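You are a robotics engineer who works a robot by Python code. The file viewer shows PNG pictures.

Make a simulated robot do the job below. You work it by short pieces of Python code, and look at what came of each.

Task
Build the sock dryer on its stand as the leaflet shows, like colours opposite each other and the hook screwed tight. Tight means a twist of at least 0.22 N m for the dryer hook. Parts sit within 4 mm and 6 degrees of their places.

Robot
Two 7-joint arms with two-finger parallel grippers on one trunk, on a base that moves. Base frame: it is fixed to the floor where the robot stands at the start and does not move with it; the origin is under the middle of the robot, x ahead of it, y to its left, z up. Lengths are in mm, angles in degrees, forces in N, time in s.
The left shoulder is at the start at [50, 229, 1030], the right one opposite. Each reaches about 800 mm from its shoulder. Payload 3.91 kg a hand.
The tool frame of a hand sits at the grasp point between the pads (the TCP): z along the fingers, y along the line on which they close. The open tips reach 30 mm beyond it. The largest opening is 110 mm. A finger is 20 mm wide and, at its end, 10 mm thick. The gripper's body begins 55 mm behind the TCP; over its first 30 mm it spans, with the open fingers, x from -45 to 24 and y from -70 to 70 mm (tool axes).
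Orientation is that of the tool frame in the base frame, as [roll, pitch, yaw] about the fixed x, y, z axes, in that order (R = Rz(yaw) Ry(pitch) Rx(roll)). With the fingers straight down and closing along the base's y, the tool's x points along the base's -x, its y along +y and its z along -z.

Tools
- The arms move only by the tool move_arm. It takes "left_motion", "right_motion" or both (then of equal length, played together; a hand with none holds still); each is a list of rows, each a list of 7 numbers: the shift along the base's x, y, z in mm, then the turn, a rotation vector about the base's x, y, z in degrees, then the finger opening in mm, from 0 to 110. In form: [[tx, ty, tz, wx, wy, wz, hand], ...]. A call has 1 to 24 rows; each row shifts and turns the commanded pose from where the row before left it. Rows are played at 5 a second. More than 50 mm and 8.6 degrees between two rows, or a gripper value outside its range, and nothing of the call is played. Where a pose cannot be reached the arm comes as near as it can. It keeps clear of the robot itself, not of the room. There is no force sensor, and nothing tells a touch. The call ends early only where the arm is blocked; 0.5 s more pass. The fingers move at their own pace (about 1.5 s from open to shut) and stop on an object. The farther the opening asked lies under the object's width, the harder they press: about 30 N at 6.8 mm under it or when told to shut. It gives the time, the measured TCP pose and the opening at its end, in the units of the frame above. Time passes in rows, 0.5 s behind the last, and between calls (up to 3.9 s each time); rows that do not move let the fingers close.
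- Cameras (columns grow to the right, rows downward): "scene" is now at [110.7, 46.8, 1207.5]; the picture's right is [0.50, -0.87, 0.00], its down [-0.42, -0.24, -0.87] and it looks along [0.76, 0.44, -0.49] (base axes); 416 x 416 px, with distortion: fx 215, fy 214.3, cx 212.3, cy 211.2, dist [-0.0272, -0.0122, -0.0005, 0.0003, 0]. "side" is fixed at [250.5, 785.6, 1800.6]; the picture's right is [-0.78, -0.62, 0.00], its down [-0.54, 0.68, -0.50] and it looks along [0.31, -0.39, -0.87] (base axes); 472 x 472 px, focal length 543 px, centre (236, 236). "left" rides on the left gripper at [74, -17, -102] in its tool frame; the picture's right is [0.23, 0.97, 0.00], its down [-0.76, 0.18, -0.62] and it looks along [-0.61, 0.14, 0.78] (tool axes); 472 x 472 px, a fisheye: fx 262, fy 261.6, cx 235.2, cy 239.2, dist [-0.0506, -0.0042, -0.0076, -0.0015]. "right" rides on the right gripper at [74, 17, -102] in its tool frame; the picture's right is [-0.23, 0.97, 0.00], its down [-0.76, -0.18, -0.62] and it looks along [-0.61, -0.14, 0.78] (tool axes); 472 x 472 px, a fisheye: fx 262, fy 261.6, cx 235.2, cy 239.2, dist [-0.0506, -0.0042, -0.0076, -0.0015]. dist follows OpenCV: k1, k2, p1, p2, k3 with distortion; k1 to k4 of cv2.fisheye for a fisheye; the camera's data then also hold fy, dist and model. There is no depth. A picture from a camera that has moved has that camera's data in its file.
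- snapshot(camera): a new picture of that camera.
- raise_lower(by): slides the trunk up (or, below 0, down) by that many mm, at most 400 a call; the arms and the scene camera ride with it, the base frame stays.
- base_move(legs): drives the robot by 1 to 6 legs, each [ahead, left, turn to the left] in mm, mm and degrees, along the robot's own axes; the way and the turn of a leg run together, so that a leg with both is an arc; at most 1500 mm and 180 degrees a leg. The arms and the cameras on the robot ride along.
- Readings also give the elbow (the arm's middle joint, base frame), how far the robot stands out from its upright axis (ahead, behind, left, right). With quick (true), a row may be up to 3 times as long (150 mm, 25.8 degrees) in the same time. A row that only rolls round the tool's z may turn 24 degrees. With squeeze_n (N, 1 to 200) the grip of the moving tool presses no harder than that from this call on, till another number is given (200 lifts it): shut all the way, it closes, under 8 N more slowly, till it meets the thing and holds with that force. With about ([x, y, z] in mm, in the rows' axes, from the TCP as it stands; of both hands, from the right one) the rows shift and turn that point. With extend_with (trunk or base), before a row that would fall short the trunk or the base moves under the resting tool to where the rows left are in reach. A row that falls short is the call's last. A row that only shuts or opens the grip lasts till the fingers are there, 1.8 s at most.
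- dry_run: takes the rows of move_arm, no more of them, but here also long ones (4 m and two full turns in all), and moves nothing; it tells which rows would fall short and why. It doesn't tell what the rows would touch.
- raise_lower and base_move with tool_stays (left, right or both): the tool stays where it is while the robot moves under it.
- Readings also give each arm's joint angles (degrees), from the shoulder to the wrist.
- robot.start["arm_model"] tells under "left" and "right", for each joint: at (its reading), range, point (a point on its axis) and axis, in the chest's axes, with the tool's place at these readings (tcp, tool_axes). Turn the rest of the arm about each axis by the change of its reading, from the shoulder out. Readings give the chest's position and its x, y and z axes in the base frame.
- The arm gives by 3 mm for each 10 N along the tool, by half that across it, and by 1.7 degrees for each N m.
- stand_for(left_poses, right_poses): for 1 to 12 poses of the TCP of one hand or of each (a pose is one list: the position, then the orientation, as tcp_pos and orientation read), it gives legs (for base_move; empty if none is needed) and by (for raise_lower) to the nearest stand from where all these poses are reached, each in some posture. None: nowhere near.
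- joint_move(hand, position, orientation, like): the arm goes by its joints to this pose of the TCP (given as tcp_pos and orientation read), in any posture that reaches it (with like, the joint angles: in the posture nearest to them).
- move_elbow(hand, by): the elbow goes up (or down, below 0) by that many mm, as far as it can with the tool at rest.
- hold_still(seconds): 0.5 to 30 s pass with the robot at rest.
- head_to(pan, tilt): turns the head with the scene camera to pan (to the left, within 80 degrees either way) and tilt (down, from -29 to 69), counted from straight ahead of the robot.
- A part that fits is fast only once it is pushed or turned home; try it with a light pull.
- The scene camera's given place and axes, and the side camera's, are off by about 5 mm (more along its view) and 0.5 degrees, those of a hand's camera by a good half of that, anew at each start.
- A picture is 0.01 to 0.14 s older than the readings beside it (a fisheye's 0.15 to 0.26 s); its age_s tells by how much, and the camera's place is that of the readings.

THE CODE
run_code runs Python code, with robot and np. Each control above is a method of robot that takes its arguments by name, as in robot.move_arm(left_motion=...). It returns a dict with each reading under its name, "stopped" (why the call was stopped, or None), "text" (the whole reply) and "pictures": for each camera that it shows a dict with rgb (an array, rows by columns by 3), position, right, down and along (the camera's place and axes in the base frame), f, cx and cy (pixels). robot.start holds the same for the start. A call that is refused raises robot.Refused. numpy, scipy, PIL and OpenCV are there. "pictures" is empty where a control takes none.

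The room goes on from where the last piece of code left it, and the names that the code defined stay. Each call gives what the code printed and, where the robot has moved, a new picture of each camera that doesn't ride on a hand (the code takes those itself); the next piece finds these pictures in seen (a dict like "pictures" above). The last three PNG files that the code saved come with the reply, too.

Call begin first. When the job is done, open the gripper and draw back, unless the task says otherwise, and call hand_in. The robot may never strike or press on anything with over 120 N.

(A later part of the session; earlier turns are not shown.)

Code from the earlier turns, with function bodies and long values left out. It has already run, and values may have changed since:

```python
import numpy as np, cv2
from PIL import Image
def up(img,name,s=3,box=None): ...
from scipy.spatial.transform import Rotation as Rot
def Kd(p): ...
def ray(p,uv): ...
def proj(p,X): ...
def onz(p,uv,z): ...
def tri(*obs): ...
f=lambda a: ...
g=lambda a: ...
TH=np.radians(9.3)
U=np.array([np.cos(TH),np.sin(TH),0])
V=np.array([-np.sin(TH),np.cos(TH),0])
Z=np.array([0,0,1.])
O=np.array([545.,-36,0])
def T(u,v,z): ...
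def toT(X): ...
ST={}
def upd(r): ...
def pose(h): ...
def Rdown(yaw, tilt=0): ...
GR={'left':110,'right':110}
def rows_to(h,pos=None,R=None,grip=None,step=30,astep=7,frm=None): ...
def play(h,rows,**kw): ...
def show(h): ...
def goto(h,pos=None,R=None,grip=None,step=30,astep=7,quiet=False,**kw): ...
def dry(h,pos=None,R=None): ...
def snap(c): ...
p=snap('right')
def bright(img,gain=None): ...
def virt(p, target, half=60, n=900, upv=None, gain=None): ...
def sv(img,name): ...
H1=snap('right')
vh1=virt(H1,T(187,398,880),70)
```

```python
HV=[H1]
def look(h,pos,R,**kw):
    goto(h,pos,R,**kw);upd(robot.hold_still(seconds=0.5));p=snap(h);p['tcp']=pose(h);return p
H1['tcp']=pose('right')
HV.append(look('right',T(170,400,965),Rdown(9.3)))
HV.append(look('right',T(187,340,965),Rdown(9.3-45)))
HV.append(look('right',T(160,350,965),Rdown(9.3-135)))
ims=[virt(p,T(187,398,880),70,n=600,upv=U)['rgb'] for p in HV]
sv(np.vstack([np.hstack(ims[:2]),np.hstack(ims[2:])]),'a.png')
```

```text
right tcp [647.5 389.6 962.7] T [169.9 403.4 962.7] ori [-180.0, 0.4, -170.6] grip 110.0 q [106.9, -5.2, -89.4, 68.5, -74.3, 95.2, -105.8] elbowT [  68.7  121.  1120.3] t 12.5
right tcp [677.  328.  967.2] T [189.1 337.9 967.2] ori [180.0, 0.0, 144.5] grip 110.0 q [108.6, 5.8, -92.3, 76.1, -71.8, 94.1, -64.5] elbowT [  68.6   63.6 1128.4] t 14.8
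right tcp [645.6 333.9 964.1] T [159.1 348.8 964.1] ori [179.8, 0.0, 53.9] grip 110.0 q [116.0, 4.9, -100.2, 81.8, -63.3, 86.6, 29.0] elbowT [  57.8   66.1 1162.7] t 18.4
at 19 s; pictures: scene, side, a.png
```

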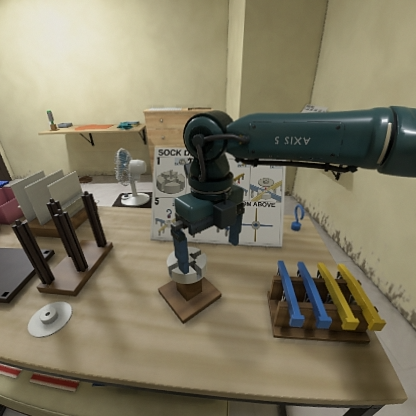

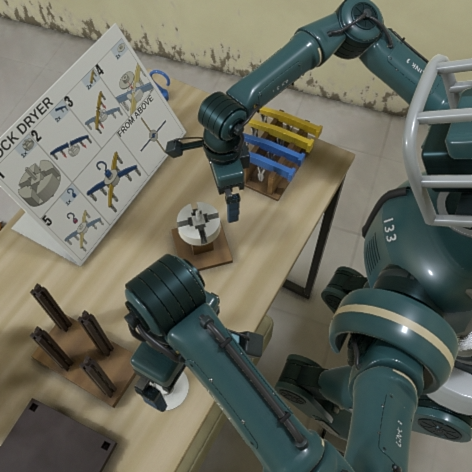

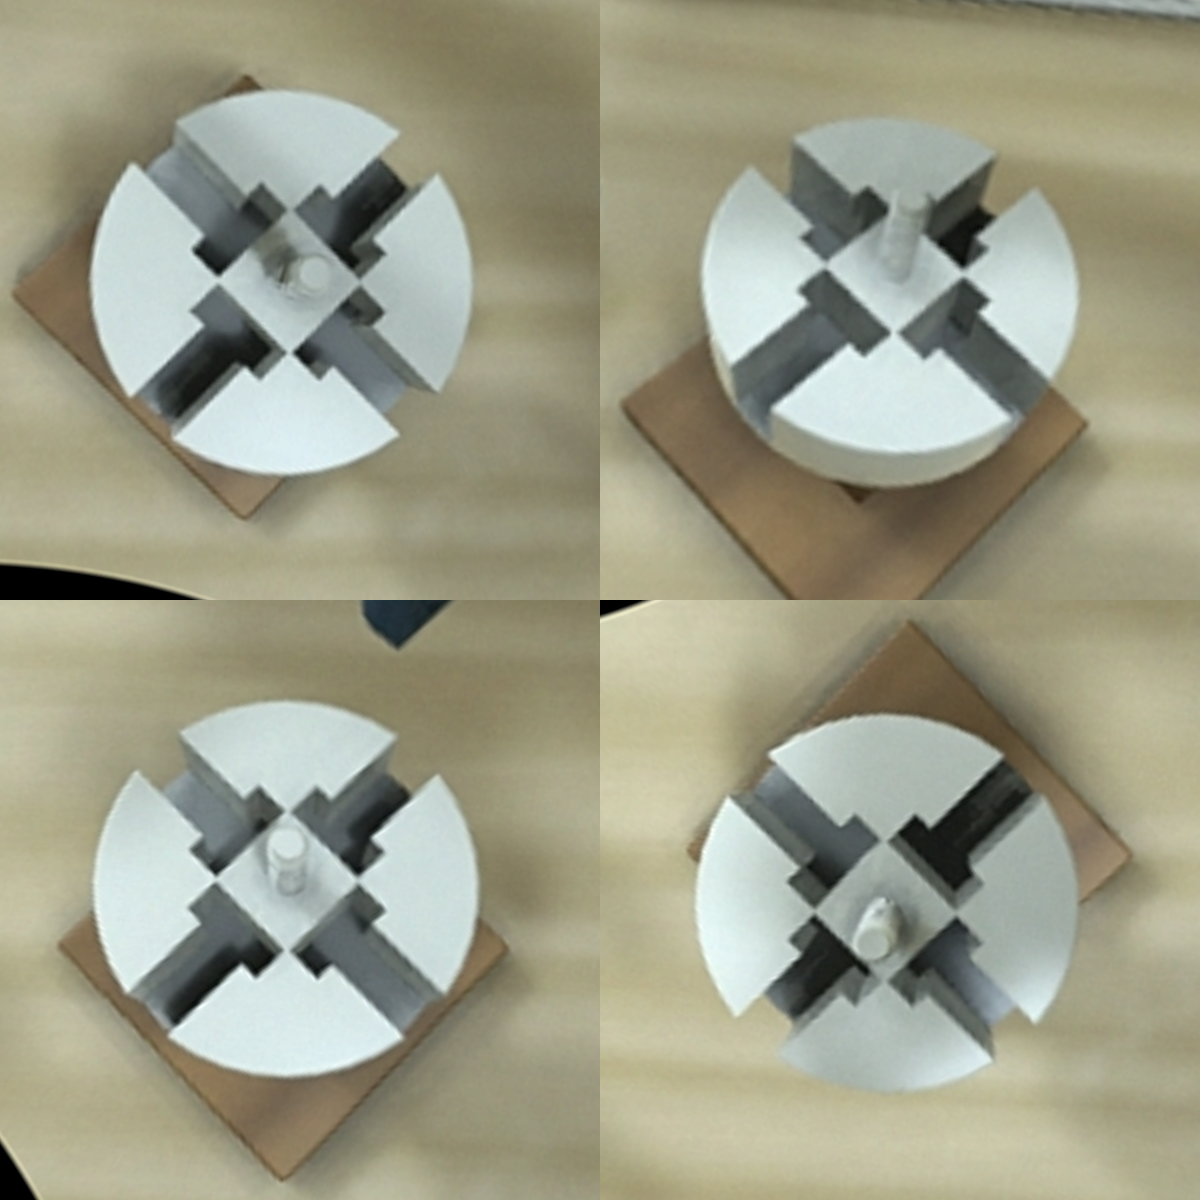

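```python
from scipy.optimize import least_squares
VV=[virt(p,T(187,398,880),70,n=600,upv=U) for p in HV]
C=[np.array(c,float) for c in [
[(175,122),(400,133),(439,173),(439,393),(400,435),(171,437),(131,398),(133,162)],
[(793,138),(1000,153),(1036,188),(1049,383),(1012,421),(771,410),(732,368),(751,166)],
[(179,734),(398,737),(439,774),(445,995),(404,1038),(168,1036),(127,993),(136,770)],
[(769,754),(1003,755),(1044,794),(1035,1023),(994,1060),(779,1054),(738,1018),(729,795)]]]
C[1][:,0]-=600;C[2][:,1]-=600;C[3]-=600
CU=[proj(p,p['position']+100*ray(v,c)) for p,v,c in zip(HV,VV,C)]
for i in range(8):
    X,e=tri(*[(p,c[i]) for p,c in zip(HV,CU)]);print(toT(X),np.array(e).tolist())
for p in HV:
    P,R=p['tcp'];print(R.inv().apply(p['position']-P).round(2),R.inv().apply(p['along']).round(4),R.inv().apply(p['right']).round(4))
```

```text
[222.2 425.6 893. ] [[-2.9, -2.5], [1.2, 0.7], [-0.2, -0.2], [0.6, -2.3]]
[221.9 376.1 892.9] [[-2.7, -2.0], [1.2, 0.5], [-0.1, -0.3], [0.8, -2.2]]
[213.7 366.9 891.4] [[-2.0, -1.9], [0.7, 0.7], [0.0, -0.6], [1.0, -1.9]]
[163.6 367.5 892.4] [[-2.1, -2.2], [0.3, 0.9], [0.2, -0.5], [0.9, -2.4]]
[154.7 376.5 892.5] [[-2.3, -1.9], [0.7, 0.5], [0.2, -0.3], [0.7, -2.2]]
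[155.1 425.9 892. ] [[-3.4, -2.3], [0.7, 0.4], [0.1, 0.1], [-0.2, -3.0]]
[163.8 434.5 893. ] [[-2.9, -2.4], [1.1, 0.7], [-0.5, -0.0], [0.2, -2.8]]
[213.4 434.5 893.1] [[-2.4, -2.5], [1.1, 0.7], [-0.4, 0.1], [0.3, -2.3]]
[  73.35   17.34 -101.04] [-0.6085 -0.1405  0.781 ] [-2.261e-01  9.741e-01 -9.000e-04]
[  73.62   16.44 -101.33] [-0.6085 -0.143   0.7806] [-2.284e-01  9.736e-01  3.000e-04]
[  74.42   16.68 -102.2 ] [-0.606  -0.1417  0.7826] [-2.283e-01  9.735e-01 -5.000e-04]
[  71.82   17.03 -102.04] [-0.6067 -0.1415  0.7822] [-0.2248  0.9743  0.002 ]
at 19 s; pictures: none, as the robot has not moved
```

```python
def rep(h='right'):
    r=robot.snapshot(camera=h);p=r['pictures'][h]
    print([k for k in r.keys()] if 0 else '',r.get(h+'_tcp_pos'),r.get(h+'_orientation'),p['position'],p['along'],p['age_s'])
    return p
r=robot.snapshot(camera='right');print(r['text'])
rep();rep()
for i in range(6):
    d=[0,0,10*(1 if i%2==0 else -1),0,0,0,110]
    r=upd(robot.move_arm(right_motion=[d]));print('mv',r['right_tcp_pos'],r['right_orientation'],r['right_joint angles'],list(r['pictures'].keys()))
    r=upd(robot.hold_still(seconds=0.5));print('hs',r['right_tcp_pos'],r['right_orientation'],r['right_joint angles'])
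    rep()
```

```text
taken
 None None [ 701.3  382.1 1066.3] [-0.4689 -0.4093 -0.7827] 0.202
 None None [ 701.3  382.1 1066.3] [-0.4689 -0.4093 -0.7827] 0.202
mv [646.0, 333.7, 974.8] [180.0, 0.0, 54.2] [116.7, 4.7, -99.5, 80.9, -62.6, 87.8, 28.5] []
hs [646.2, 333.5, 974.6] [180.0, -0.1, 54.0] [116.7, 4.7, -99.5, 80.9, -62.6, 87.8, 28.5]
 None None [ 701.5  383.5 1075.5] [-0.4695 -0.41   -0.7819] 0.214
mv [645.8, 334.5, 963.9] [179.9, -0.1, 54.0] [115.9, 4.8, -100.1, 81.7, -63.4, 86.7, 29.0] []
hs [645.8, 334.6, 964.0] [180.0, -0.1, 54.0] [115.9, 4.8, -100.1, 81.7, -63.4, 86.7, 29.0]
 None None [ 701.7  383.1 1065.9] [-0.4704 -0.4093 -0.7818] 0.225
mv [644.4, 336.1, 974.3] [180.0, -0.2, 54.0] [116.7, 4.8, -99.4, 81.1, -62.7, 87.8, 28.7] []
hs [644.6, 335.9, 974.0] [180.0, -0.1, 54.0] [116.7, 4.8, -99.4, 81.1, -62.7, 87.8, 28.7]
 None None [ 701.   384.6 1076. ] [-0.4689 -0.409  -0.7828] 0.22
mv [643.9, 334.5, 964.4] [179.9, 0.0, 54.2] [116.8, 4.7, -101.1, 81.9, -62.3, 86.0, 28.7] []
hs [644.1, 334.3, 964.5] [180.0, 0.0, 54.1] [116.8, 4.7, -101.1, 81.9, -62.3, 86.0, 28.7]
 None None [ 701.6  383.6 1066. ] [-0.4694 -0.41   -0.782 ] 0.197
mv [644.0, 334.7, 974.8] [179.9, 0.0, 54.1] [117.6, 4.6, -100.4, 81.1, -61.7, 87.2, 28.5] []
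hs [644.3, 334.3, 974.7] [179.9, 0.0, 54.1] [117.6, 4.6, -100.4, 81.1, -61.7, 87.1, 28.4]
 None None [ 699.9  385.  1074.8] [-0.4705 -0.409  -0.782 ] 0.225
mv [643.5, 336.7, 964.3] [180.0, 0.0, 54.1] [116.7, 4.7, -100.9, 81.8, -62.4, 86.1, 28.7] []
hs [643.5, 336.7, 964.2] [180.0, 0.0, 54.1] [116.7, 4.7, -100.9, 81.8, -62.4, 86.1, 28.7]
 None None [ 700.4  384.4 1066.1] [-0.4685 -0.4096 -0.7828] 0.22
at 25 s; pictures: scene, side
```

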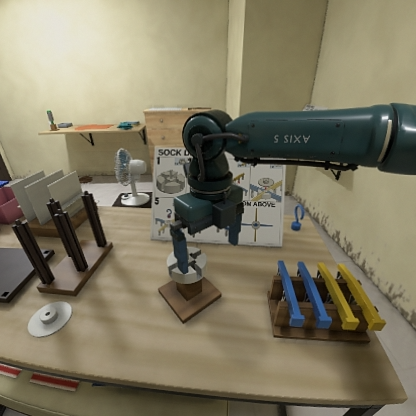

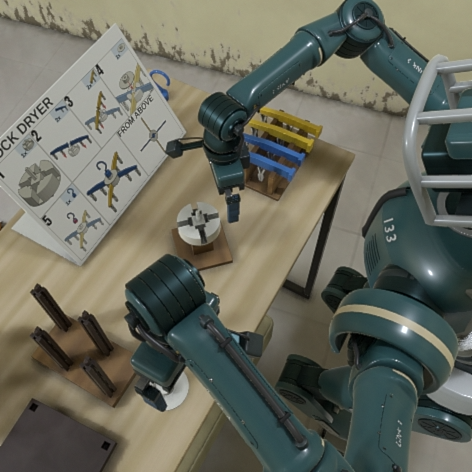

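```python
RV=[]
RV.append(look('right',T(170,280,980),Rdown(9.3-90)))
RV.append(look('right',T(150,170,960),Rdown(9.3)))
RV.append(look('right',T(200,110,960),Rdown(9.3)))
a=virt(RV[0],T(160,185,840),110,n=1000,upv=Z);sv(a['rgb'],'a.png')
b=virt(RV[1],T(150,150,860),110,n=1000,upv=U);sv(b['rgb'],'b.png')
c=virt(RV[2],T(150,115,860),110,n=1000,upv=U);sv(c['rgb'],'c.png')
```

```text
right tcp [668.3 268.  979.5] T [170.8 280.1 979.5] ori [-179.8, 0.1, 99.5] grip 110.0 q [113.6, 16.8, -95.3, 88.1, -67.4, 92.6, -19.5] elbowT [  55.7    4.2 1148.3] t 27.3
right tcp [665.5 154.4 959.7] T [149.7 168.4 959.7] ori [179.7, 0.1, -170.8] grip 110.0 q [106.5, 37.8, -88.1, 105.1, -74.2, 97.8, -111.5] elbowT [  21.5 -102.1 1101.7] t 30.8
right tcp [723.2 105.9 960.5] T [198.8 111.2 960.5] ori [-179.9, 0.0, -170.7] grip 110.0 q [105.0, 41.5, -88.7, 95.2, -77.7, 100.1, -125.1] elbowT [  11.8 -120.4 1091.6] t 32.2
at 33 s; pictures: scene, side, a.png, b.png, c.png
```

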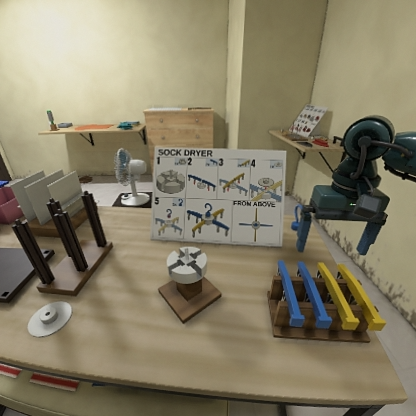

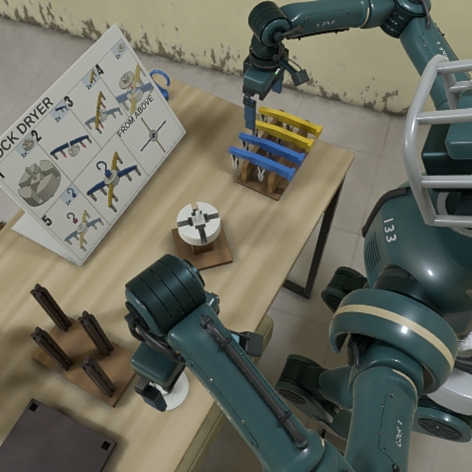

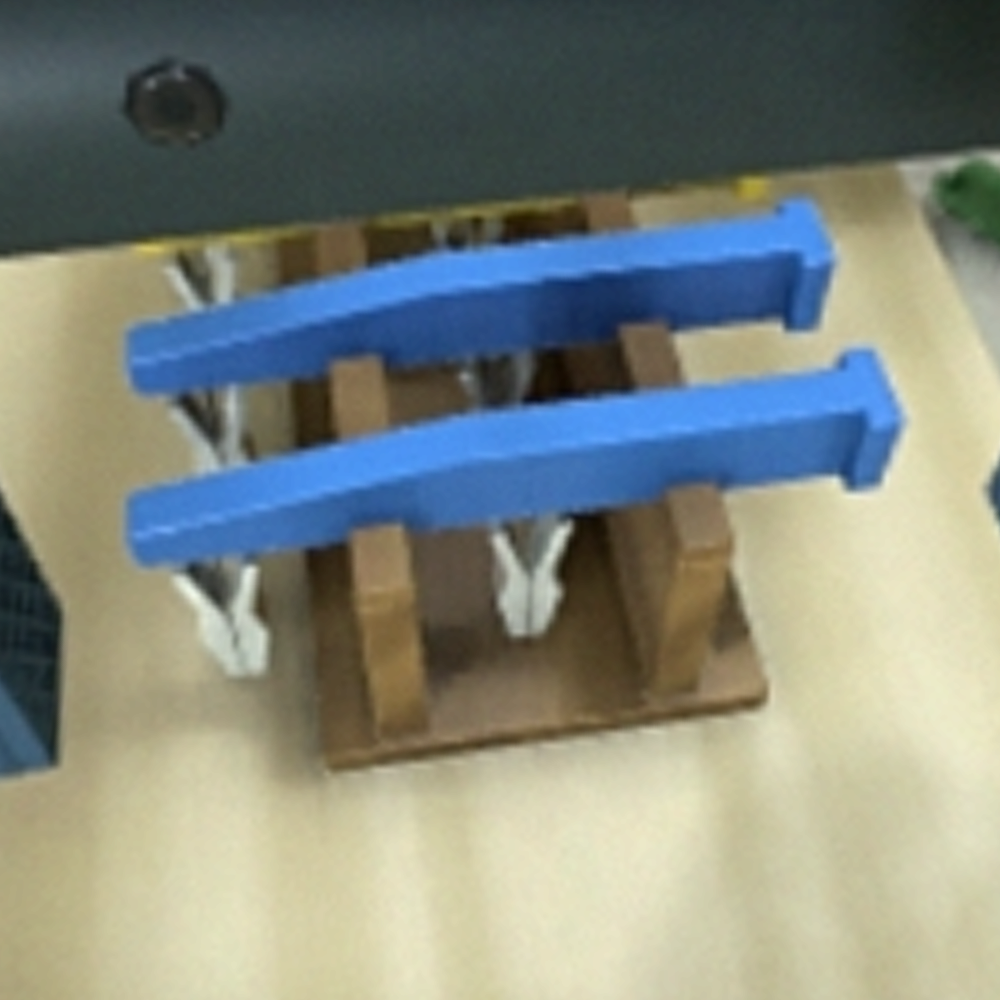

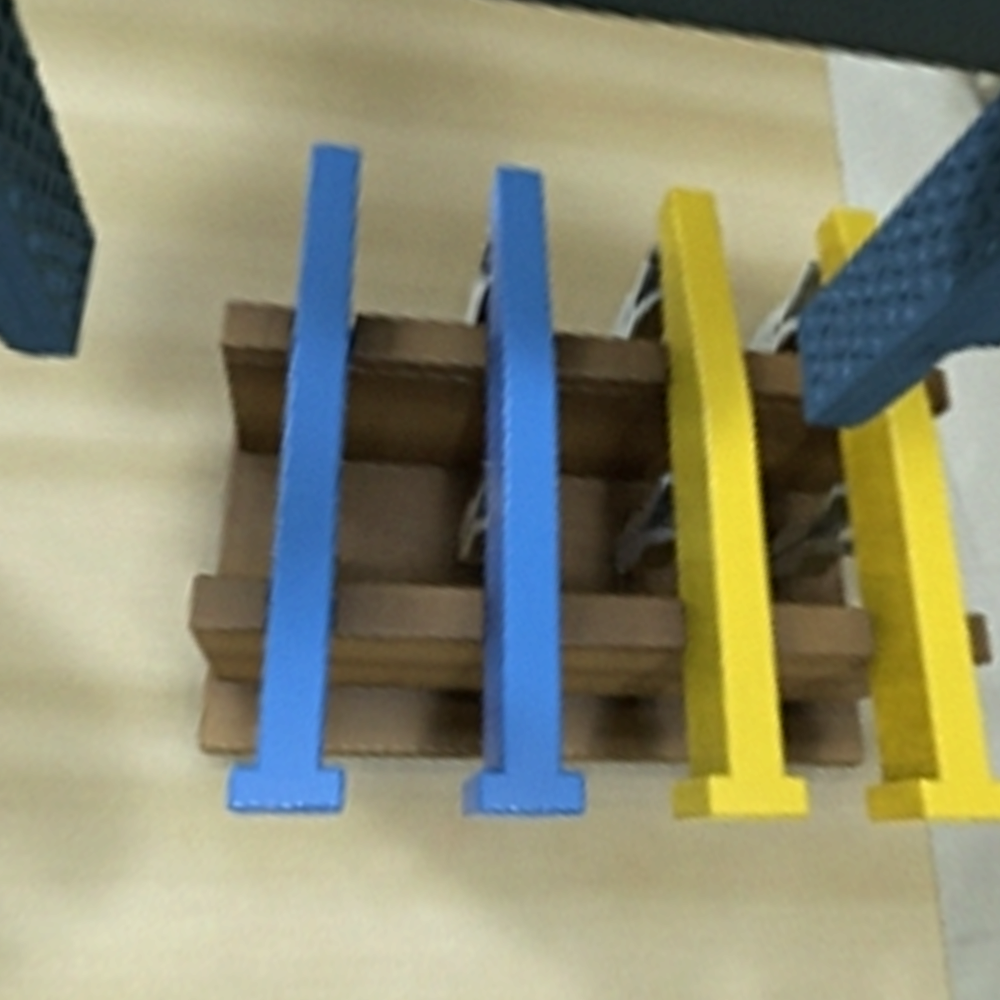

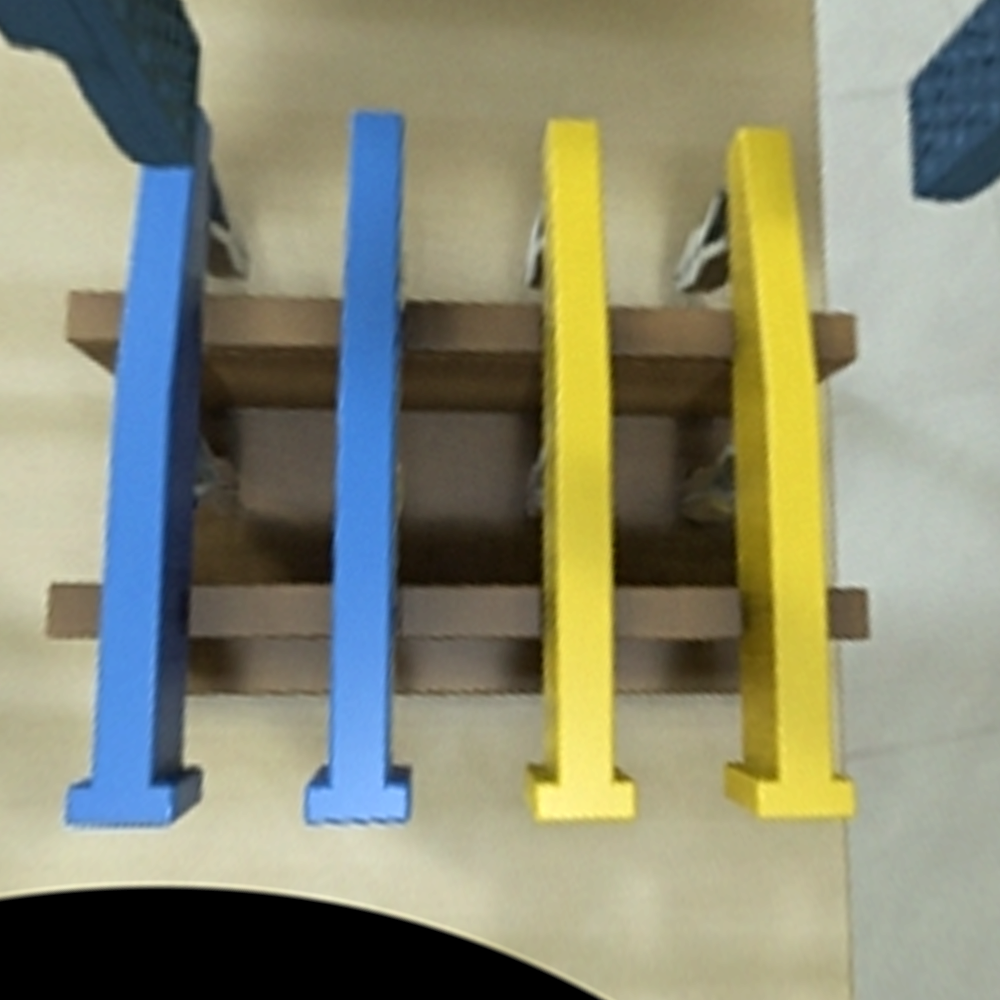

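```python
from scipy.ndimage import map_coordinates, gaussian_filter
def camM(p): 
    M=np.array([p['right'],p['down'],p['along']]).T;u,s,vt=np.linalg.svd(M);return u@vt
def withpose(p,pos,M):
    q=dict(p);q['position']=np.array(pos,float);q['right'],q['down'],q['along']=M[:,0],M[:,1],M[:,2];return q
def pert(p,d):  # d in the camera frame: mm, deg
    M=camM(p);return withpose(p,p['position']+M@d[:3],M@Rot.from_rotvec(d[3:6],degrees=True).as_matrix())
def Rz(a): return Rot.from_euler('z',a,degrees=True).as_matrix()
def hub_edges(sh):
    R,w,W,r1,r2=sh;P=[];N=[]
    for k in range(4):
        M=Rz(90*k);pp=[];nn=[]
        for a in np.radians(np.linspace(13,77,14)): pp.append([R*np.cos(a),R*np.sin(a),0]);nn.append([np.cos(a),np.sin(a),0])
        for s in(1,-1):
            for x in np.linspace(23.5,39,7): pp.append([x,s*w/2,0]);nn.append([0,-s,0])
            for x in (15,16.5,18): pp.append([x,s*W/2,0]);nn.append([0,-s,0])
            pp.append([r2,s*8.8,0]);nn.append([-1,0,0])
        for y in np.linspace(-8,8,6): pp.append([r1,y,0]);nn.append([1,0,0])
        P.append(np.array(pp)@M.T);N.append(np.array(nn)@M.T)
    return np.vstack(P),np.vstack(N)
def find_edges(p,P,N,rng=3.,chan=None,pol=-1,thr=2.0):
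    # search along the image normal; pol -1: falls outward
    img=p['rgb'].astype(float)
    G=img@np.array(chan if chan is not None else [.3,.3,.4])
    uv=proj(p,P);tn=proj(p,P+0.5*np.cross(N,N*0+p.get('zax',Z)) ) -uv if N.shape[1]==3 else proj(p,P+0.5*N[:,3:])-uv
    no=proj(p,P+0.5*N[:,:3])-uv
    n=np.stack([tn[:,1],-tn[:,0]],1);n/=np.linalg.norm(n,axis=1,keepdims=True);n*=np.sign((n*no).sum(1))[:,None]
    t=np.stack([n[:,1],-n[:,0]],1)
    s=np.arange(-rng-1,rng+1.01,.1)
    prof=0
    for o in(-1,0,1):
        q=uv[:,None,:]+s[None,:,None]*n[:,None,:]+o*t[:,None,:]
        prof=prof+map_coordinates(G,[q[...,1],q[...,0]],order=3,mode='nearest')/3
    gr=(prof[:,20:]-prof[:,:-20]);ss=s[10:-10]
    gr=gr*pol if pol else np.abs(gr)
    i=gr.argmax(1);mag=gr.max(1)
    ok=(mag>thr*2)&(i>0)&(i<len(ss)-1)&(np.hypot(uv[:,0]-236,uv[:,1]-236)<262)&(uv.min(1)>3)&(uv.max(1)<468)
    return uv+ss[i][:,None]*n,n,ok,mag
def hubpts(hp,sh):
    P,N=hub_edges(sh);M=Rz(hp[3]);return P@M.T+hp[:3],N@M.T
# stage 1: corners
def corners(hp,R,w):
    x=np.sqrt(R*R-w*w/4);c=[]
    for k,s in [(1,-1),(0,1),(0,-1),(3,1),(3,-1),(2,1),(2,-1),(1,1)]: c.append(Rz(hp[3]+90*k)@[x,s*w/2,0]+hp[:3])
    return np.array(c)
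def res(x):
    hp=x[:4];R,w=x[4:6];off=x[6:12];r=[off[:3]/3,off[3:]/.3]
    for i,p in enumerate(HV):
        d=x[12+6*i:18+6*i];r+=[d[:3]/.7,d[3:]/.08]
        r.append((proj(pert(pert(p,off),d),corners(hp,R,w))-CU[i]).ravel()/.4)
    return np.concatenate(r)
x0=np.r_[T(188,401,892),-35.7,42,12.5,np.zeros(6+24)]
s=least_squares(res,x0);x=s.x;print(toT(x[:3]),x[3:6],x[6:12].round(2),x[12:].reshape(-1,6).round(2),s.cost)
X1=x
```

```text
[188.3 401.9 888.8] [-35.87494218  42.68629878  12.69244298] [ 0.39 -1.64 -1.26  0.03  0.01 -0.13] [[-0.48 -0.35 -0.12  0.01 -0.01 -0.01]
 [ 0.96  0.35 -0.49 -0.    0.06 -0.04]
 [-0.44  0.16  0.83 -0.02 -0.02 -0.01]
 [-0.02 -0.24 -0.29  0.02 -0.04  0.05]] 20.499658323388683
at 33 s; pictures: none, as the robot has not moved
```

```python
def fit_hub(views,hp,sh,off,ds=None,iters=3,offprior=(np.zeros(6),np.array([3,3,3,.3,.3,.3]))):
    n=len(views);ds=np.zeros((n,6)) if ds is None else ds
    x=np.r_[hp,sh,off,ds.ravel()]
    for it in range(iters):
        obs=[]
        for i,p in enumerate(views):
            P,N=hubpts(x[:4],x[4:9]);q=pert(pert(p,x[9:15]),x[15+6*i:21+6*i])
            obs.append(find_edges(q,P,N,rng=2.5 if it==0 else 1.5,chan=[0,.2,.8],thr=3))
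        def res(x):
            P,N=hubpts(x[:4],x[4:9]);r=[(x[9:15]-offprior[0])/offprior[1]]
            for i,p in enumerate(views):
                d=x[15+6*i:21+6*i];r+=[d[:3]/.7,d[3:]/.08]
                e,nn,ok,_=obs[i];z=((proj(pert(pert(p,x[9:15]),d),P)-e)*nn).sum(1)[ok]/.25
                r.append(np.sign(z)*np.sqrt(np.log1p(z*z)))
            return np.concatenate(r)
        s=least_squares(res,x);x=s.x
    cov=np.linalg.inv(s.jac.T@s.jac)
    print('hub',toT(x[:3]),x[3].round(2),'shape',x[4:9].round(2),'off',x[9:15].round(2),'sd',np.sqrt(np.diag(cov))[:15].round(2),[o[2].sum() for o in obs],s.cost)
    print(x[15:].reshape(-1,6).round(2))
    return x
X2=fit_hub(HV,X1[:4],[42.7,12.7,22.7,11.6,20.3],X1[6:12],X1[12:].reshape(-1,6))
def draw(v,P,col=(255,0,0),r=1):
    for u in proj(v,np.array(P).reshape(-1,3)):
        if np.all(np.abs(u)<5000): cv2.circle(v['rgb'],(int(round(u[0]*8)),int(round(u[1]*8))),r*8,col,-1,cv2.LINE_AA,3)
    return v
ims=[]
for i,p in enumerate(HV):
    q=pert(pert(p,X2[9:15]),X2[15+6*i:21+6*i]);v=virt(q,X2[:3],50,n=650,upv=U);draw(v,hubpts(X2[:4],X2[4:9])[0]);ims.append(v['rgb'])
sv(np.vstack([np.hstack(ims[:2]),np.hstack(ims[2:])]),'a.png')
```

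```text
hub [188.2 401.9 890.6] -35.86 shape [42.35 12.57 21.48 11.54 20.07] off [ 0.73 -2.76 -2.16 -0.47 -0.13 -0.22] sd [0.51 0.52 3.49 0.27 0.43 0.13 0.22 0.12 0.21 0.61 1.94 2.39 0.1  0.19
 0.22] [np.int64(168), np.int64(164), np.int64(168), np.int64(168)] 92.94711273246094
[[-0.47 -0.2  -0.47  0.03 -0.02 -0.07]
 [ 0.97  0.37 -0.42  0.01  0.03 -0.01]
 [-0.46  0.14  0.87 -0.04 -0.03  0.06]
 [ 0.   -0.46 -0.1  -0.04  0.01  0.  ]]
at 33 s; pictures: a.png
```

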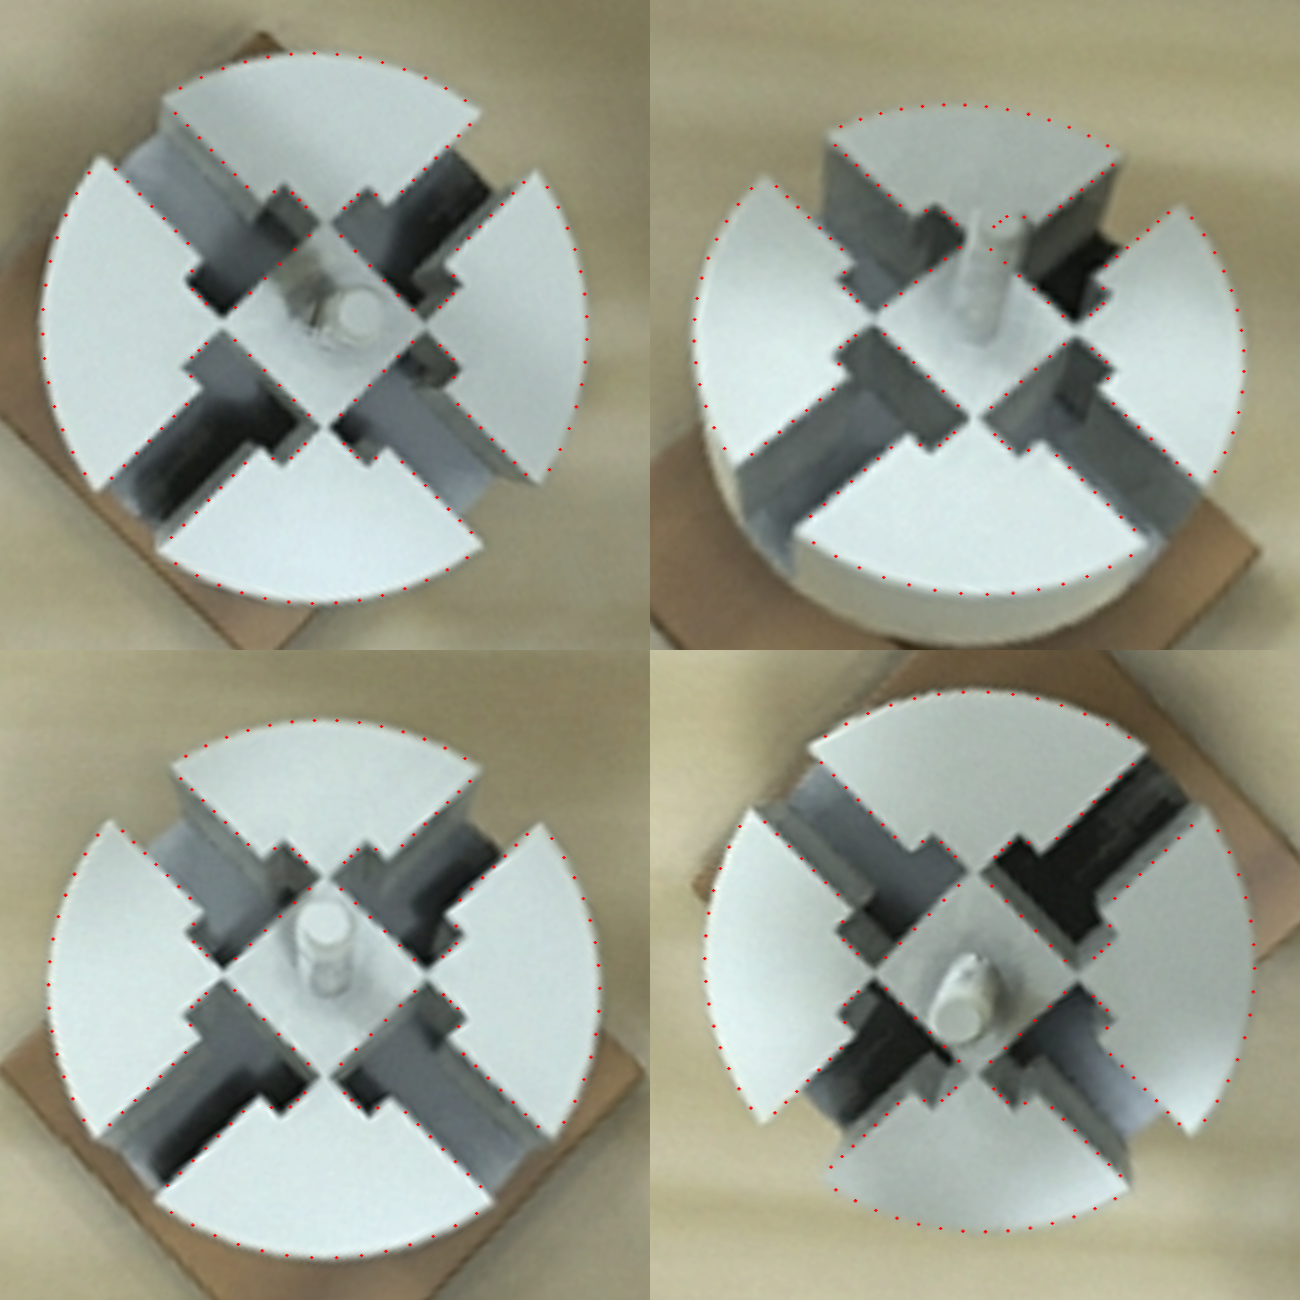

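```python
OFF={'right':X2[9:15].copy(),'left':np.zeros(6)}
def cv_(p,v,uv,h='right'):
    return (pert(p,OFF[h]),proj(p,p['position']+100*ray(v,uv)))
def t3(name,*o):
    X,e=tri(*o);print(name,toT(X),np.array(e).tolist());return X
t3('b1 T left',cv_(RV[0],a,(904,421)),cv_(RV[1],b,(228,808)),cv_(RV[2],c,(66,823)))
t3('b1 T right',cv_(RV[0],a,(874,348)),cv_(RV[1],b,(343,809)),cv_(RV[2],c,(169,823)))
t3('b1 T left inner',cv_(RV[0],a,(868,426)),cv_(RV[1],b,(232,768)),cv_(RV[2],c,(69,784)))
t3('b1 T left inner bottom',cv_(RV[0],a,(846,491)),cv_(RV[1],b,(232,768)))
t3('b1 T right inner bottom',cv_(RV[1],b,(344,769)),cv_(RV[2],c,(202,767)))
t3('b1 tip left',cv_(RV[0],a,(131,534)),cv_(RV[1],b,(314,146)))
t3('b1 tip right',cv_(RV[0],a,(127,495)),cv_(RV[1],b,(361,149)))
t3('b2 T left',cv_(RV[0],a,(834,257)),cv_(RV[1],b,(480,810)),cv_(RV[2],c,(305,823)))
t3('b2 T right',cv_(RV[1],b,(585,811)),cv_(RV[2],c,(406,822)))
t3('y1 T left',cv_(RV[1],b,(713,814)),cv_(RV[2],c,(537,820)))
t3('y1 T right',cv_(RV[1],b,(808,815)),cv_(RV[2],c,(635,819)))
t3('y1 T left inner bottom',cv_(RV[1],b,(677,783)),cv_(RV[2],c,(527,767)))
t3('y2 T left',cv_(RV[1],b,(926,818)),cv_(RV[2],c,(760,816)))
t3('rail near left',cv_(RV[0],a,(733,543)),cv_(RV[1],b,(191,626)),cv_(RV[2],c,(48,637)))
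t3('rail near left2',cv_(RV[0],a,(684,549)),cv_(RV[1],b,(194,575)),cv_(RV[2],c,(50,583)))
t3('rail far left',cv_(RV[0],a,(411,588)),cv_(RV[1],b,(223,345)),cv_(RV[2],c,(66,340)))
t3('base near left',cv_(RV[0],a,(767,692)),cv_(RV[1],b,(199,747)))
# fingers
p=pert(RV[2],OFF['right']);P,R=RV[2]['tcp']
ims=[]
for s_ in(1,-1):
    v=virt(p,P+R.apply([0,55*s_,15]),35,n=600,upv=U)
    pts=[[x_,s_*y_,z_] for x_ in(-10,10) for y_ in(55,65) for z_ in(30,20,10,0)]
    draw(v,P+R.apply(pts),r=2);ims.append(v['rgb'])
sv(np.hstack(ims),'a.png')
```

```text
b1 T left [ 81.9 201.  870.9] [[1.4, -0.3], [-1.0, -0.4], [1.1, -1.1]]
b1 T right [ 81.8 181.2 871.2] [[1.5, -0.1], [-0.4, -0.7], [0.7, -1.1]]
b1 T left inner [ 89.1 200.9 870.6] [[1.2, -0.3], [-1.0, -0.1], [1.0, -1.2]]
b1 T left inner bottom [ 90.1 203.5 852.8] [[0.8, 0.3], [0.5, -1.0]]
b1 T right inner bottom [ 90.6 180.2 849.1] [[-0.9, -0.6], [0.9, 0.6]]
b1 tip left [236.4 196.4 860.7] [[0.2, 0.1], [0.1, -0.2]]
b1 tip right [237.8 185.3 859.5] [[0.5, 0.4], [0.2, -0.6]]
b2 T left [ 81.9 155.3 872.1] [[1.0, -0.2], [-1.3, -0.2], [1.3, -0.9]]
b2 T right [ 82.2 135.  869.1] [[-0.5, -0.2], [0.5, 0.3]]
y1 T left [ 81.9 108.5 867.7] [[-0.5, -0.2], [0.5, 0.2]]
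y1 T right [ 81.9  88.3 867.8] [[-0.5, -0.2], [0.5, 0.2]]
y1 T left inner bottom [ 89.3 108.4 847.9] [[-0.4, -0.2], [0.4, 0.2]]
y2 T left [ 81.7  61.5 866.3] [[-0.3, -0.1], [0.4, 0.1]]
rail near left [117.8 213.2 853.8] [[1.3, 0.1], [-0.8, -1.0], [1.1, -0.3]]
rail near left2 [128.7 213.4 854.5] [[1.7, 0.0], [-0.9, -0.7], [1.2, -1.1]]
rail far left [183.7 213.1 853.5] [[0.9, 0.2], [-0.4, -0.5], [0.6, -0.5]]
base near left [100.4 217.  790.2] [[0.7, 0.3], [0.4, -0.8]]
at 33 s; pictures: a.png
```

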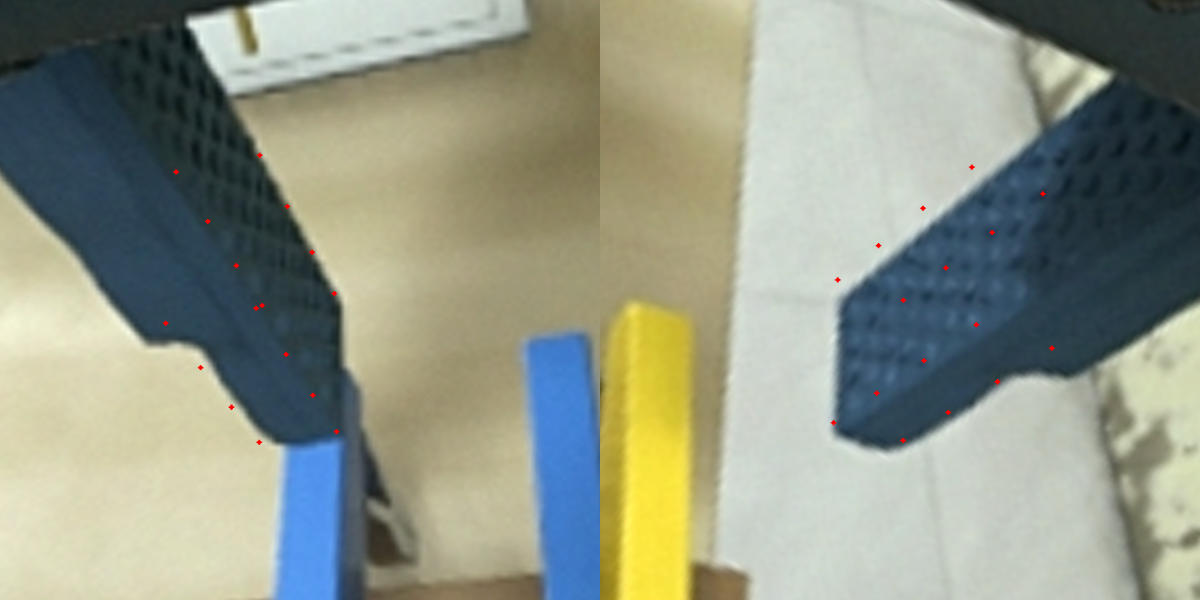

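```python
goto('right',T(170,280,990),Rdown(9.3),quiet=True)
HV.append(look('right',T(200,385,975),Rdown(9.3,-25)))
HV.append(look('right',T(160,400,965),Rdown(9.3,30)))
HV.append(look('right',T(187,390,1000),Rdown(9.3)*Rot.from_euler('x',25,degrees=True)))
HV.append(look('right',T(187,380,980),Rdown(9.3-90,0)))
HV.append(look('right',T(187,360,960),Rdown(9.3+15,0)))
ims=[virt(pert(p,OFF['right']),X2[:3]+[0,0,10],50,n=450,upv=U)['rgb'] for p in HV[3:]]
sv(np.vstack([np.hstack(ims[:3]),np.hstack(ims[3:6])]),'a.png')
```

```text
right tcp [678.4 378.7 974.7] T [198.7 387.7 974.7] ori [-179.7, -25.6, -170.7] grip 110.0 q [104.5, -20.6, -96.6, 22.2, -55.1, 116.4, -131.3] elbowT [  50.7  200.1 1096.3] t 35.8
right tcp [638.4 382.8 965.7] T [159.9 398.2 965.7] ori [179.7, 30.2, -170.8] grip 110.0 q [127.5, -3.6, -107.6, 94.2, -83.8, 71.3, -84.3] elbowT [  25.2  110.8 1213.5] t 38.3
right tcp [666.5 379.  999.9] T [187.  389.9 999.9] ori [-155.0, -0.1, -170.4] grip 110.0 q [115.6, -23.8, -104.7, 39.5, -69.0, 114.6, -122.5] elbowT [  28.2  216.3 1141.3] t 40.6
right tcp [667.8 369.8 980.7] T [186.8 380.6 980.7] ori [-179.9, -0.1, 99.0] grip 110.0 q [117.4, -3.6, -102.9, 66.4, -59.0, 88.5, -23.3] elbowT [  51.6  112.2 1164.9] t 44.4
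right tcp [673.8 348.8 961. ] T [189.3 358.9 961. ] ori [179.7, -0.1, -155.9] grip 110.0 q [108.3, 1.8, -92.9, 72.4, -71.7, 93.2, -124.1] elbowT [  75.    84.5 1129. ] t 48.4
at 49 s; pictures: scene, side, a.png
```

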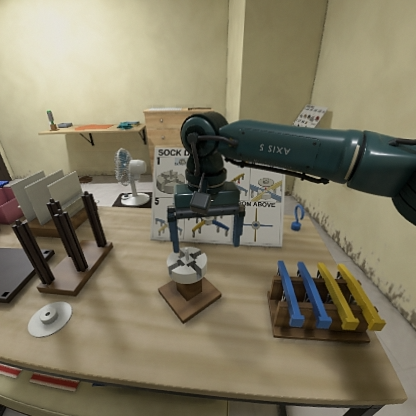

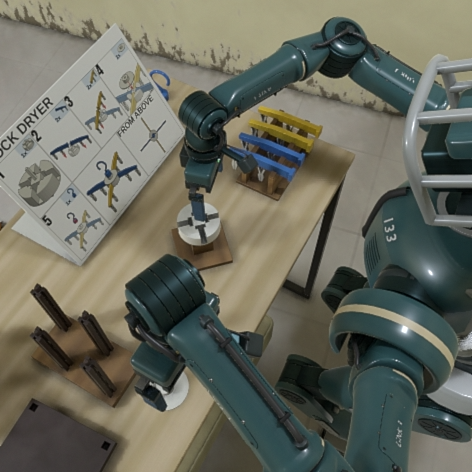

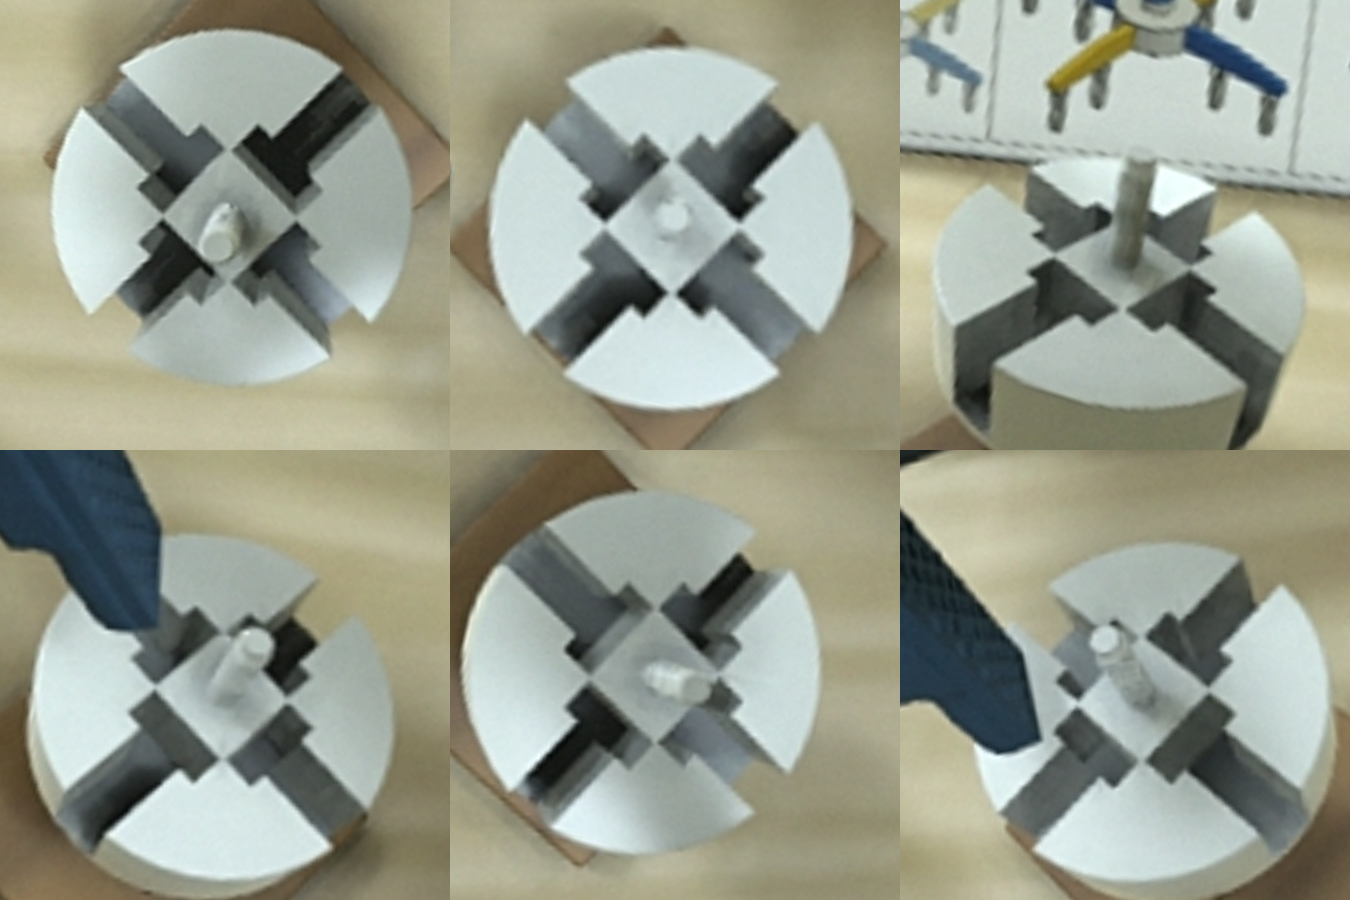

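```python
import time;t0=time.time()
def loc_hub(p,hp,sh,off,d0=None,rngs=(5,3,1.5),prior=(2.,.15),sel=None):
    d=np.zeros(6) if d0 is None else d0
    P,N=hubpts(hp,sh)
    if sel is not None: m=sel(P);P=P[m];N=N[m]
    for rg in rngs:
        e,nn,ok,_=find_edges(pert(pert(p,off),d),P,N,rng=rg,chan=[0,.2,.8],thr=3)
        sg=max(.25,rg/5)
        def res(d):
            z=((proj(pert(pert(p,off),d),P)-e)*nn).sum(1)[ok]/sg
            return np.r_[d[:3]/prior[0],d[3:]/prior[1],np.sign(z)*np.sqrt(np.log1p(z*z))]
        s=least_squares(res,d);d=s.x
    z=((proj(pert(pert(p,off),d),P)-e)*nn).sum(1)[ok]
    return d,(np.abs(z)<.4).sum(),np.median(np.abs(z))
ds=[]
for p in HV:
    d,n,m=loc_hub(p,X2[:4],X2[4:9],OFF['right']);print(d.round(2),n,round(m,2));ds.append(d)
X3=fit_hub(HV,X2[:4],X2[4:9],OFF['right'],np.array(ds),iters=2)
print(time.time()-t0)
```

```text
[-0.33 -0.23 -0.41  0.04 -0.05 -0.11] 166 0.09
[ 1.06  0.43 -0.43  0.03 -0.   -0.02] 159 0.09
[-0.6   0.07  0.88 -0.06  0.    0.09] 168 0.09
[-0.05 -0.71 -0.2  -0.12  0.03  0.01] 150 0.12
[-0.33 -0.11 -0.3   0.06 -0.07  0.14] 164 0.09
[ 0.89  0.54  0.21  0.06  0.   -0.02] 145 0.08
[ 2.59 -0.24  1.07 -0.04 -0.11  0.1 ] 150 0.11
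[ 1.45  0.7   0.15 -0.14  0.03 -0.  ] 143 0.07
[ 0.92  1.18 -0.04 -0.    0.05 -0.04] 155 0.09
hub [188.3 402.2 890.1] -35.83 shape [42.83 12.68 21.68 11.68 20.29] off [ 1.41 -2.06 -3.69 -0.46 -0.11 -0.22] sd [0.36 0.38 1.   0.17 0.29 0.09 0.15 0.08 0.14 0.46 0.68 1.19 0.06 0.13
 0.13] [np.int64(168), np.int64(164), np.int64(168), np.int64(168), np.int64(168), np.int64(161), np.int64(156), np.int64(155), np.int64(157)] 230.78378869356118
[[-0.56 -0.07 -0.22  0.02 -0.02 -0.08]
 [ 0.55 -0.14 -0.65  0.03  0.02 -0.03]
 [-1.19  0.06  0.92 -0.04 -0.05  0.03]
 [-0.54 -0.66 -0.07 -0.03  0.   -0.01]
 [-0.85 -0.44 -0.6   0.05 -0.07  0.08]
 [ 0.39  0.04 -0.04  0.04  0.02 -0.02]
 [ 1.41 -0.13  0.69 -0.01 -0.01  0.07]
 [ 0.78  0.5  -0.17 -0.07  0.05 -0.02]
 [ 0.08  0.72 -0.08 -0.03  0.04 -0.05]]
7.11954665184021
at 49 s; pictures: none, as the robot has not moved
```

```python
HP=X3[:4].copy();HS=X3[4:9].copy();OFF['right']=X3[9:15].copy()
def arm_edges(sh,camo,xmax=85,bottom=True):
    # frame: origin top middle of the T's end face, x to the tip; camo: camera in that frame (fixed for visibility)
    Wt,Lt,wb,H=sh;P=[];N=[]
    def add(p,n,t): P.append(p);N.append(list(n)+list(t))
    for y in np.linspace(-8,8,7):
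        add([0,y,0],[-1,0,0],[0,1,0])
        if bottom and camo[0]<-15: add([0,y,-H],[-1,0,0],[0,1,0])
    for s in(1,-1):
        for x in(2,3.6,5.2):
            add([x,s*Wt/2,0],[0,s,0],[1,0,0])
            if bottom and s*camo[1]>25: add([x,s*Wt/2,-H],[0,s,0],[1,0,0])
        add([Lt,s*7.8,0],[1,0,0],[0,1,0]);add([Lt,s*8.3,0],[1,0,0],[0,1,0])
        for x in np.arange(11,xmax,3.):
            add([x,s*wb/2,0],[0,s,0],[1,0,0])
            if bottom and s*camo[1]>25 and 12<x<32: add([x,s*wb/2,-H],[0,s,0],[1,0,0])
    return np.array(P,float),np.array(N,float)
def edges_rgb(p,P,N,rng=2.,thr=6):
    img=p['rgb'].astype(float)
    uv=proj(p,P);tn=proj(p,P+0.5*N[:,3:])-uv
    n=np.stack([tn[:,1],-tn[:,0]],1);n/=np.linalg.norm(n,axis=1,keepdims=True)
    t=np.stack([n[:,1],-n[:,0]],1);s=np.arange(-rng-1,rng+1.01,.1);g2=0
    for c_ in range(3):
        prof=0
        for o in(-1,0,1):
            q=uv[:,None,:]+s[None,:,None]*n[:,None,:]+o*t[:,None,:]
            prof=prof+map_coordinates(img[...,c_],[q[...,1],q[...,0]],order=3,mode='nearest')/3
        g2=g2+(prof[:,20:]-prof[:,:-20])**2
    gr=np.sqrt(g2);ss=s[10:-10];i=gr.argmax(1);mag=gr.max(1)
    ok=(mag>thr)&(i>0)&(i<len(ss)-1)&(np.hypot(uv[:,0]-236,uv[:,1]-236)<262)&(uv.min(1)>3)&(uv.max(1)<468)
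    return uv+ss[i][:,None]*n,n,ok,mag
def place(P,N,pos,M): return P@M.T+pos,np.hstack([N[:,:3]@M.T,N[:,3:]@M.T])
def rob(z): return np.sign(z)*np.sqrt(np.log1p(z*z))
AP=np.array([[*T(82,v_,869),9.3] for v_ in(191,144.7,98.3,51.6)]);AS=np.array([20,7.3,11,21.])
x=np.r_[AS,869,AP[:,[0,1,3]].ravel(),np.zeros(18)]
def armpose(x,k): return np.array([x[5+3*k],x[6+3*k],x[4]]),Rz(x[7+3*k])
use=[(0,0),(0,1),(1,0),(1,1),(1,2),(1,3),(2,0),(2,1),(2,2),(2,3)]
RC=[pert(p,OFF['right']) for p in RV]
for rg in(3,2,1.5,1.2):
    obs={}
    for i,k in use:
        q=pert(RC[i],x[17+6*i:23+6*i]);pos,M=armpose(x,k);co=M.T@(q['position']-pos)
        obs[i,k]=(co,edges_rgb(q,*place(*arm_edges(x[:4],co),pos,M),rng=rg))
    def res(x):
        r=[]
        for i in range(3): d=x[17+6*i:23+6*i];r+=[d[:3]/.7,d[3:]/.08]
        for i,k in use:
            co,(e,nn,ok,_)=obs[i,k];P,N=place(*arm_edges(x[:4],co),*armpose(x,k))
            r.append(rob(((proj(pert(RC[i],x[17+6*i:23+6*i]),P)-e)*nn).sum(1)[ok]/max(.25,rg/5)))
        return np.concatenate(r)
    x=least_squares(res,x).x
XA=x;AS=x[:4].copy();print(AS,x[17:].reshape(-1,6).round(2))
AP=np.array([[*armpose(x,k)[0],x[7+3*k]] for k in range(4)]);print(toT(AP[:,:3]),AP[:,3])
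ims=[]
for i in range(3):
    v=virt(pert(RC[i],x[17+6*i:23+6*i]),T(115,165,865),60,n=700,upv=U if i else Z)
    for k in range(4):
        if (i,k) in obs: draw(v,place(*arm_edges(AS,obs[i,k][0]),*armpose(x,k))[0])
    ims.append(v['rgb'])
sv(np.hstack(ims),'a.png')
```

```text
[20.58846486  7.32726585 11.56565261 22.15099354] [[ 0.1  -0.86  0.9   0.14  0.01 -0.03]
 [-0.14  0.19 -0.32  0.03 -0.07 -0.08]
 [ 0.03  0.53 -0.71  0.04  0.08  0.13]]
[[ 81.2 192.2 871.1]
 [ 81.1 146.1 871.1]
 [ 81.8  99.9 871.1]
 [ 81.5  53.6 871.1]] [9.28305898 9.08177601 8.94492768 9.06980002]
at 49 s; pictures: none, as the robot has not moved
```

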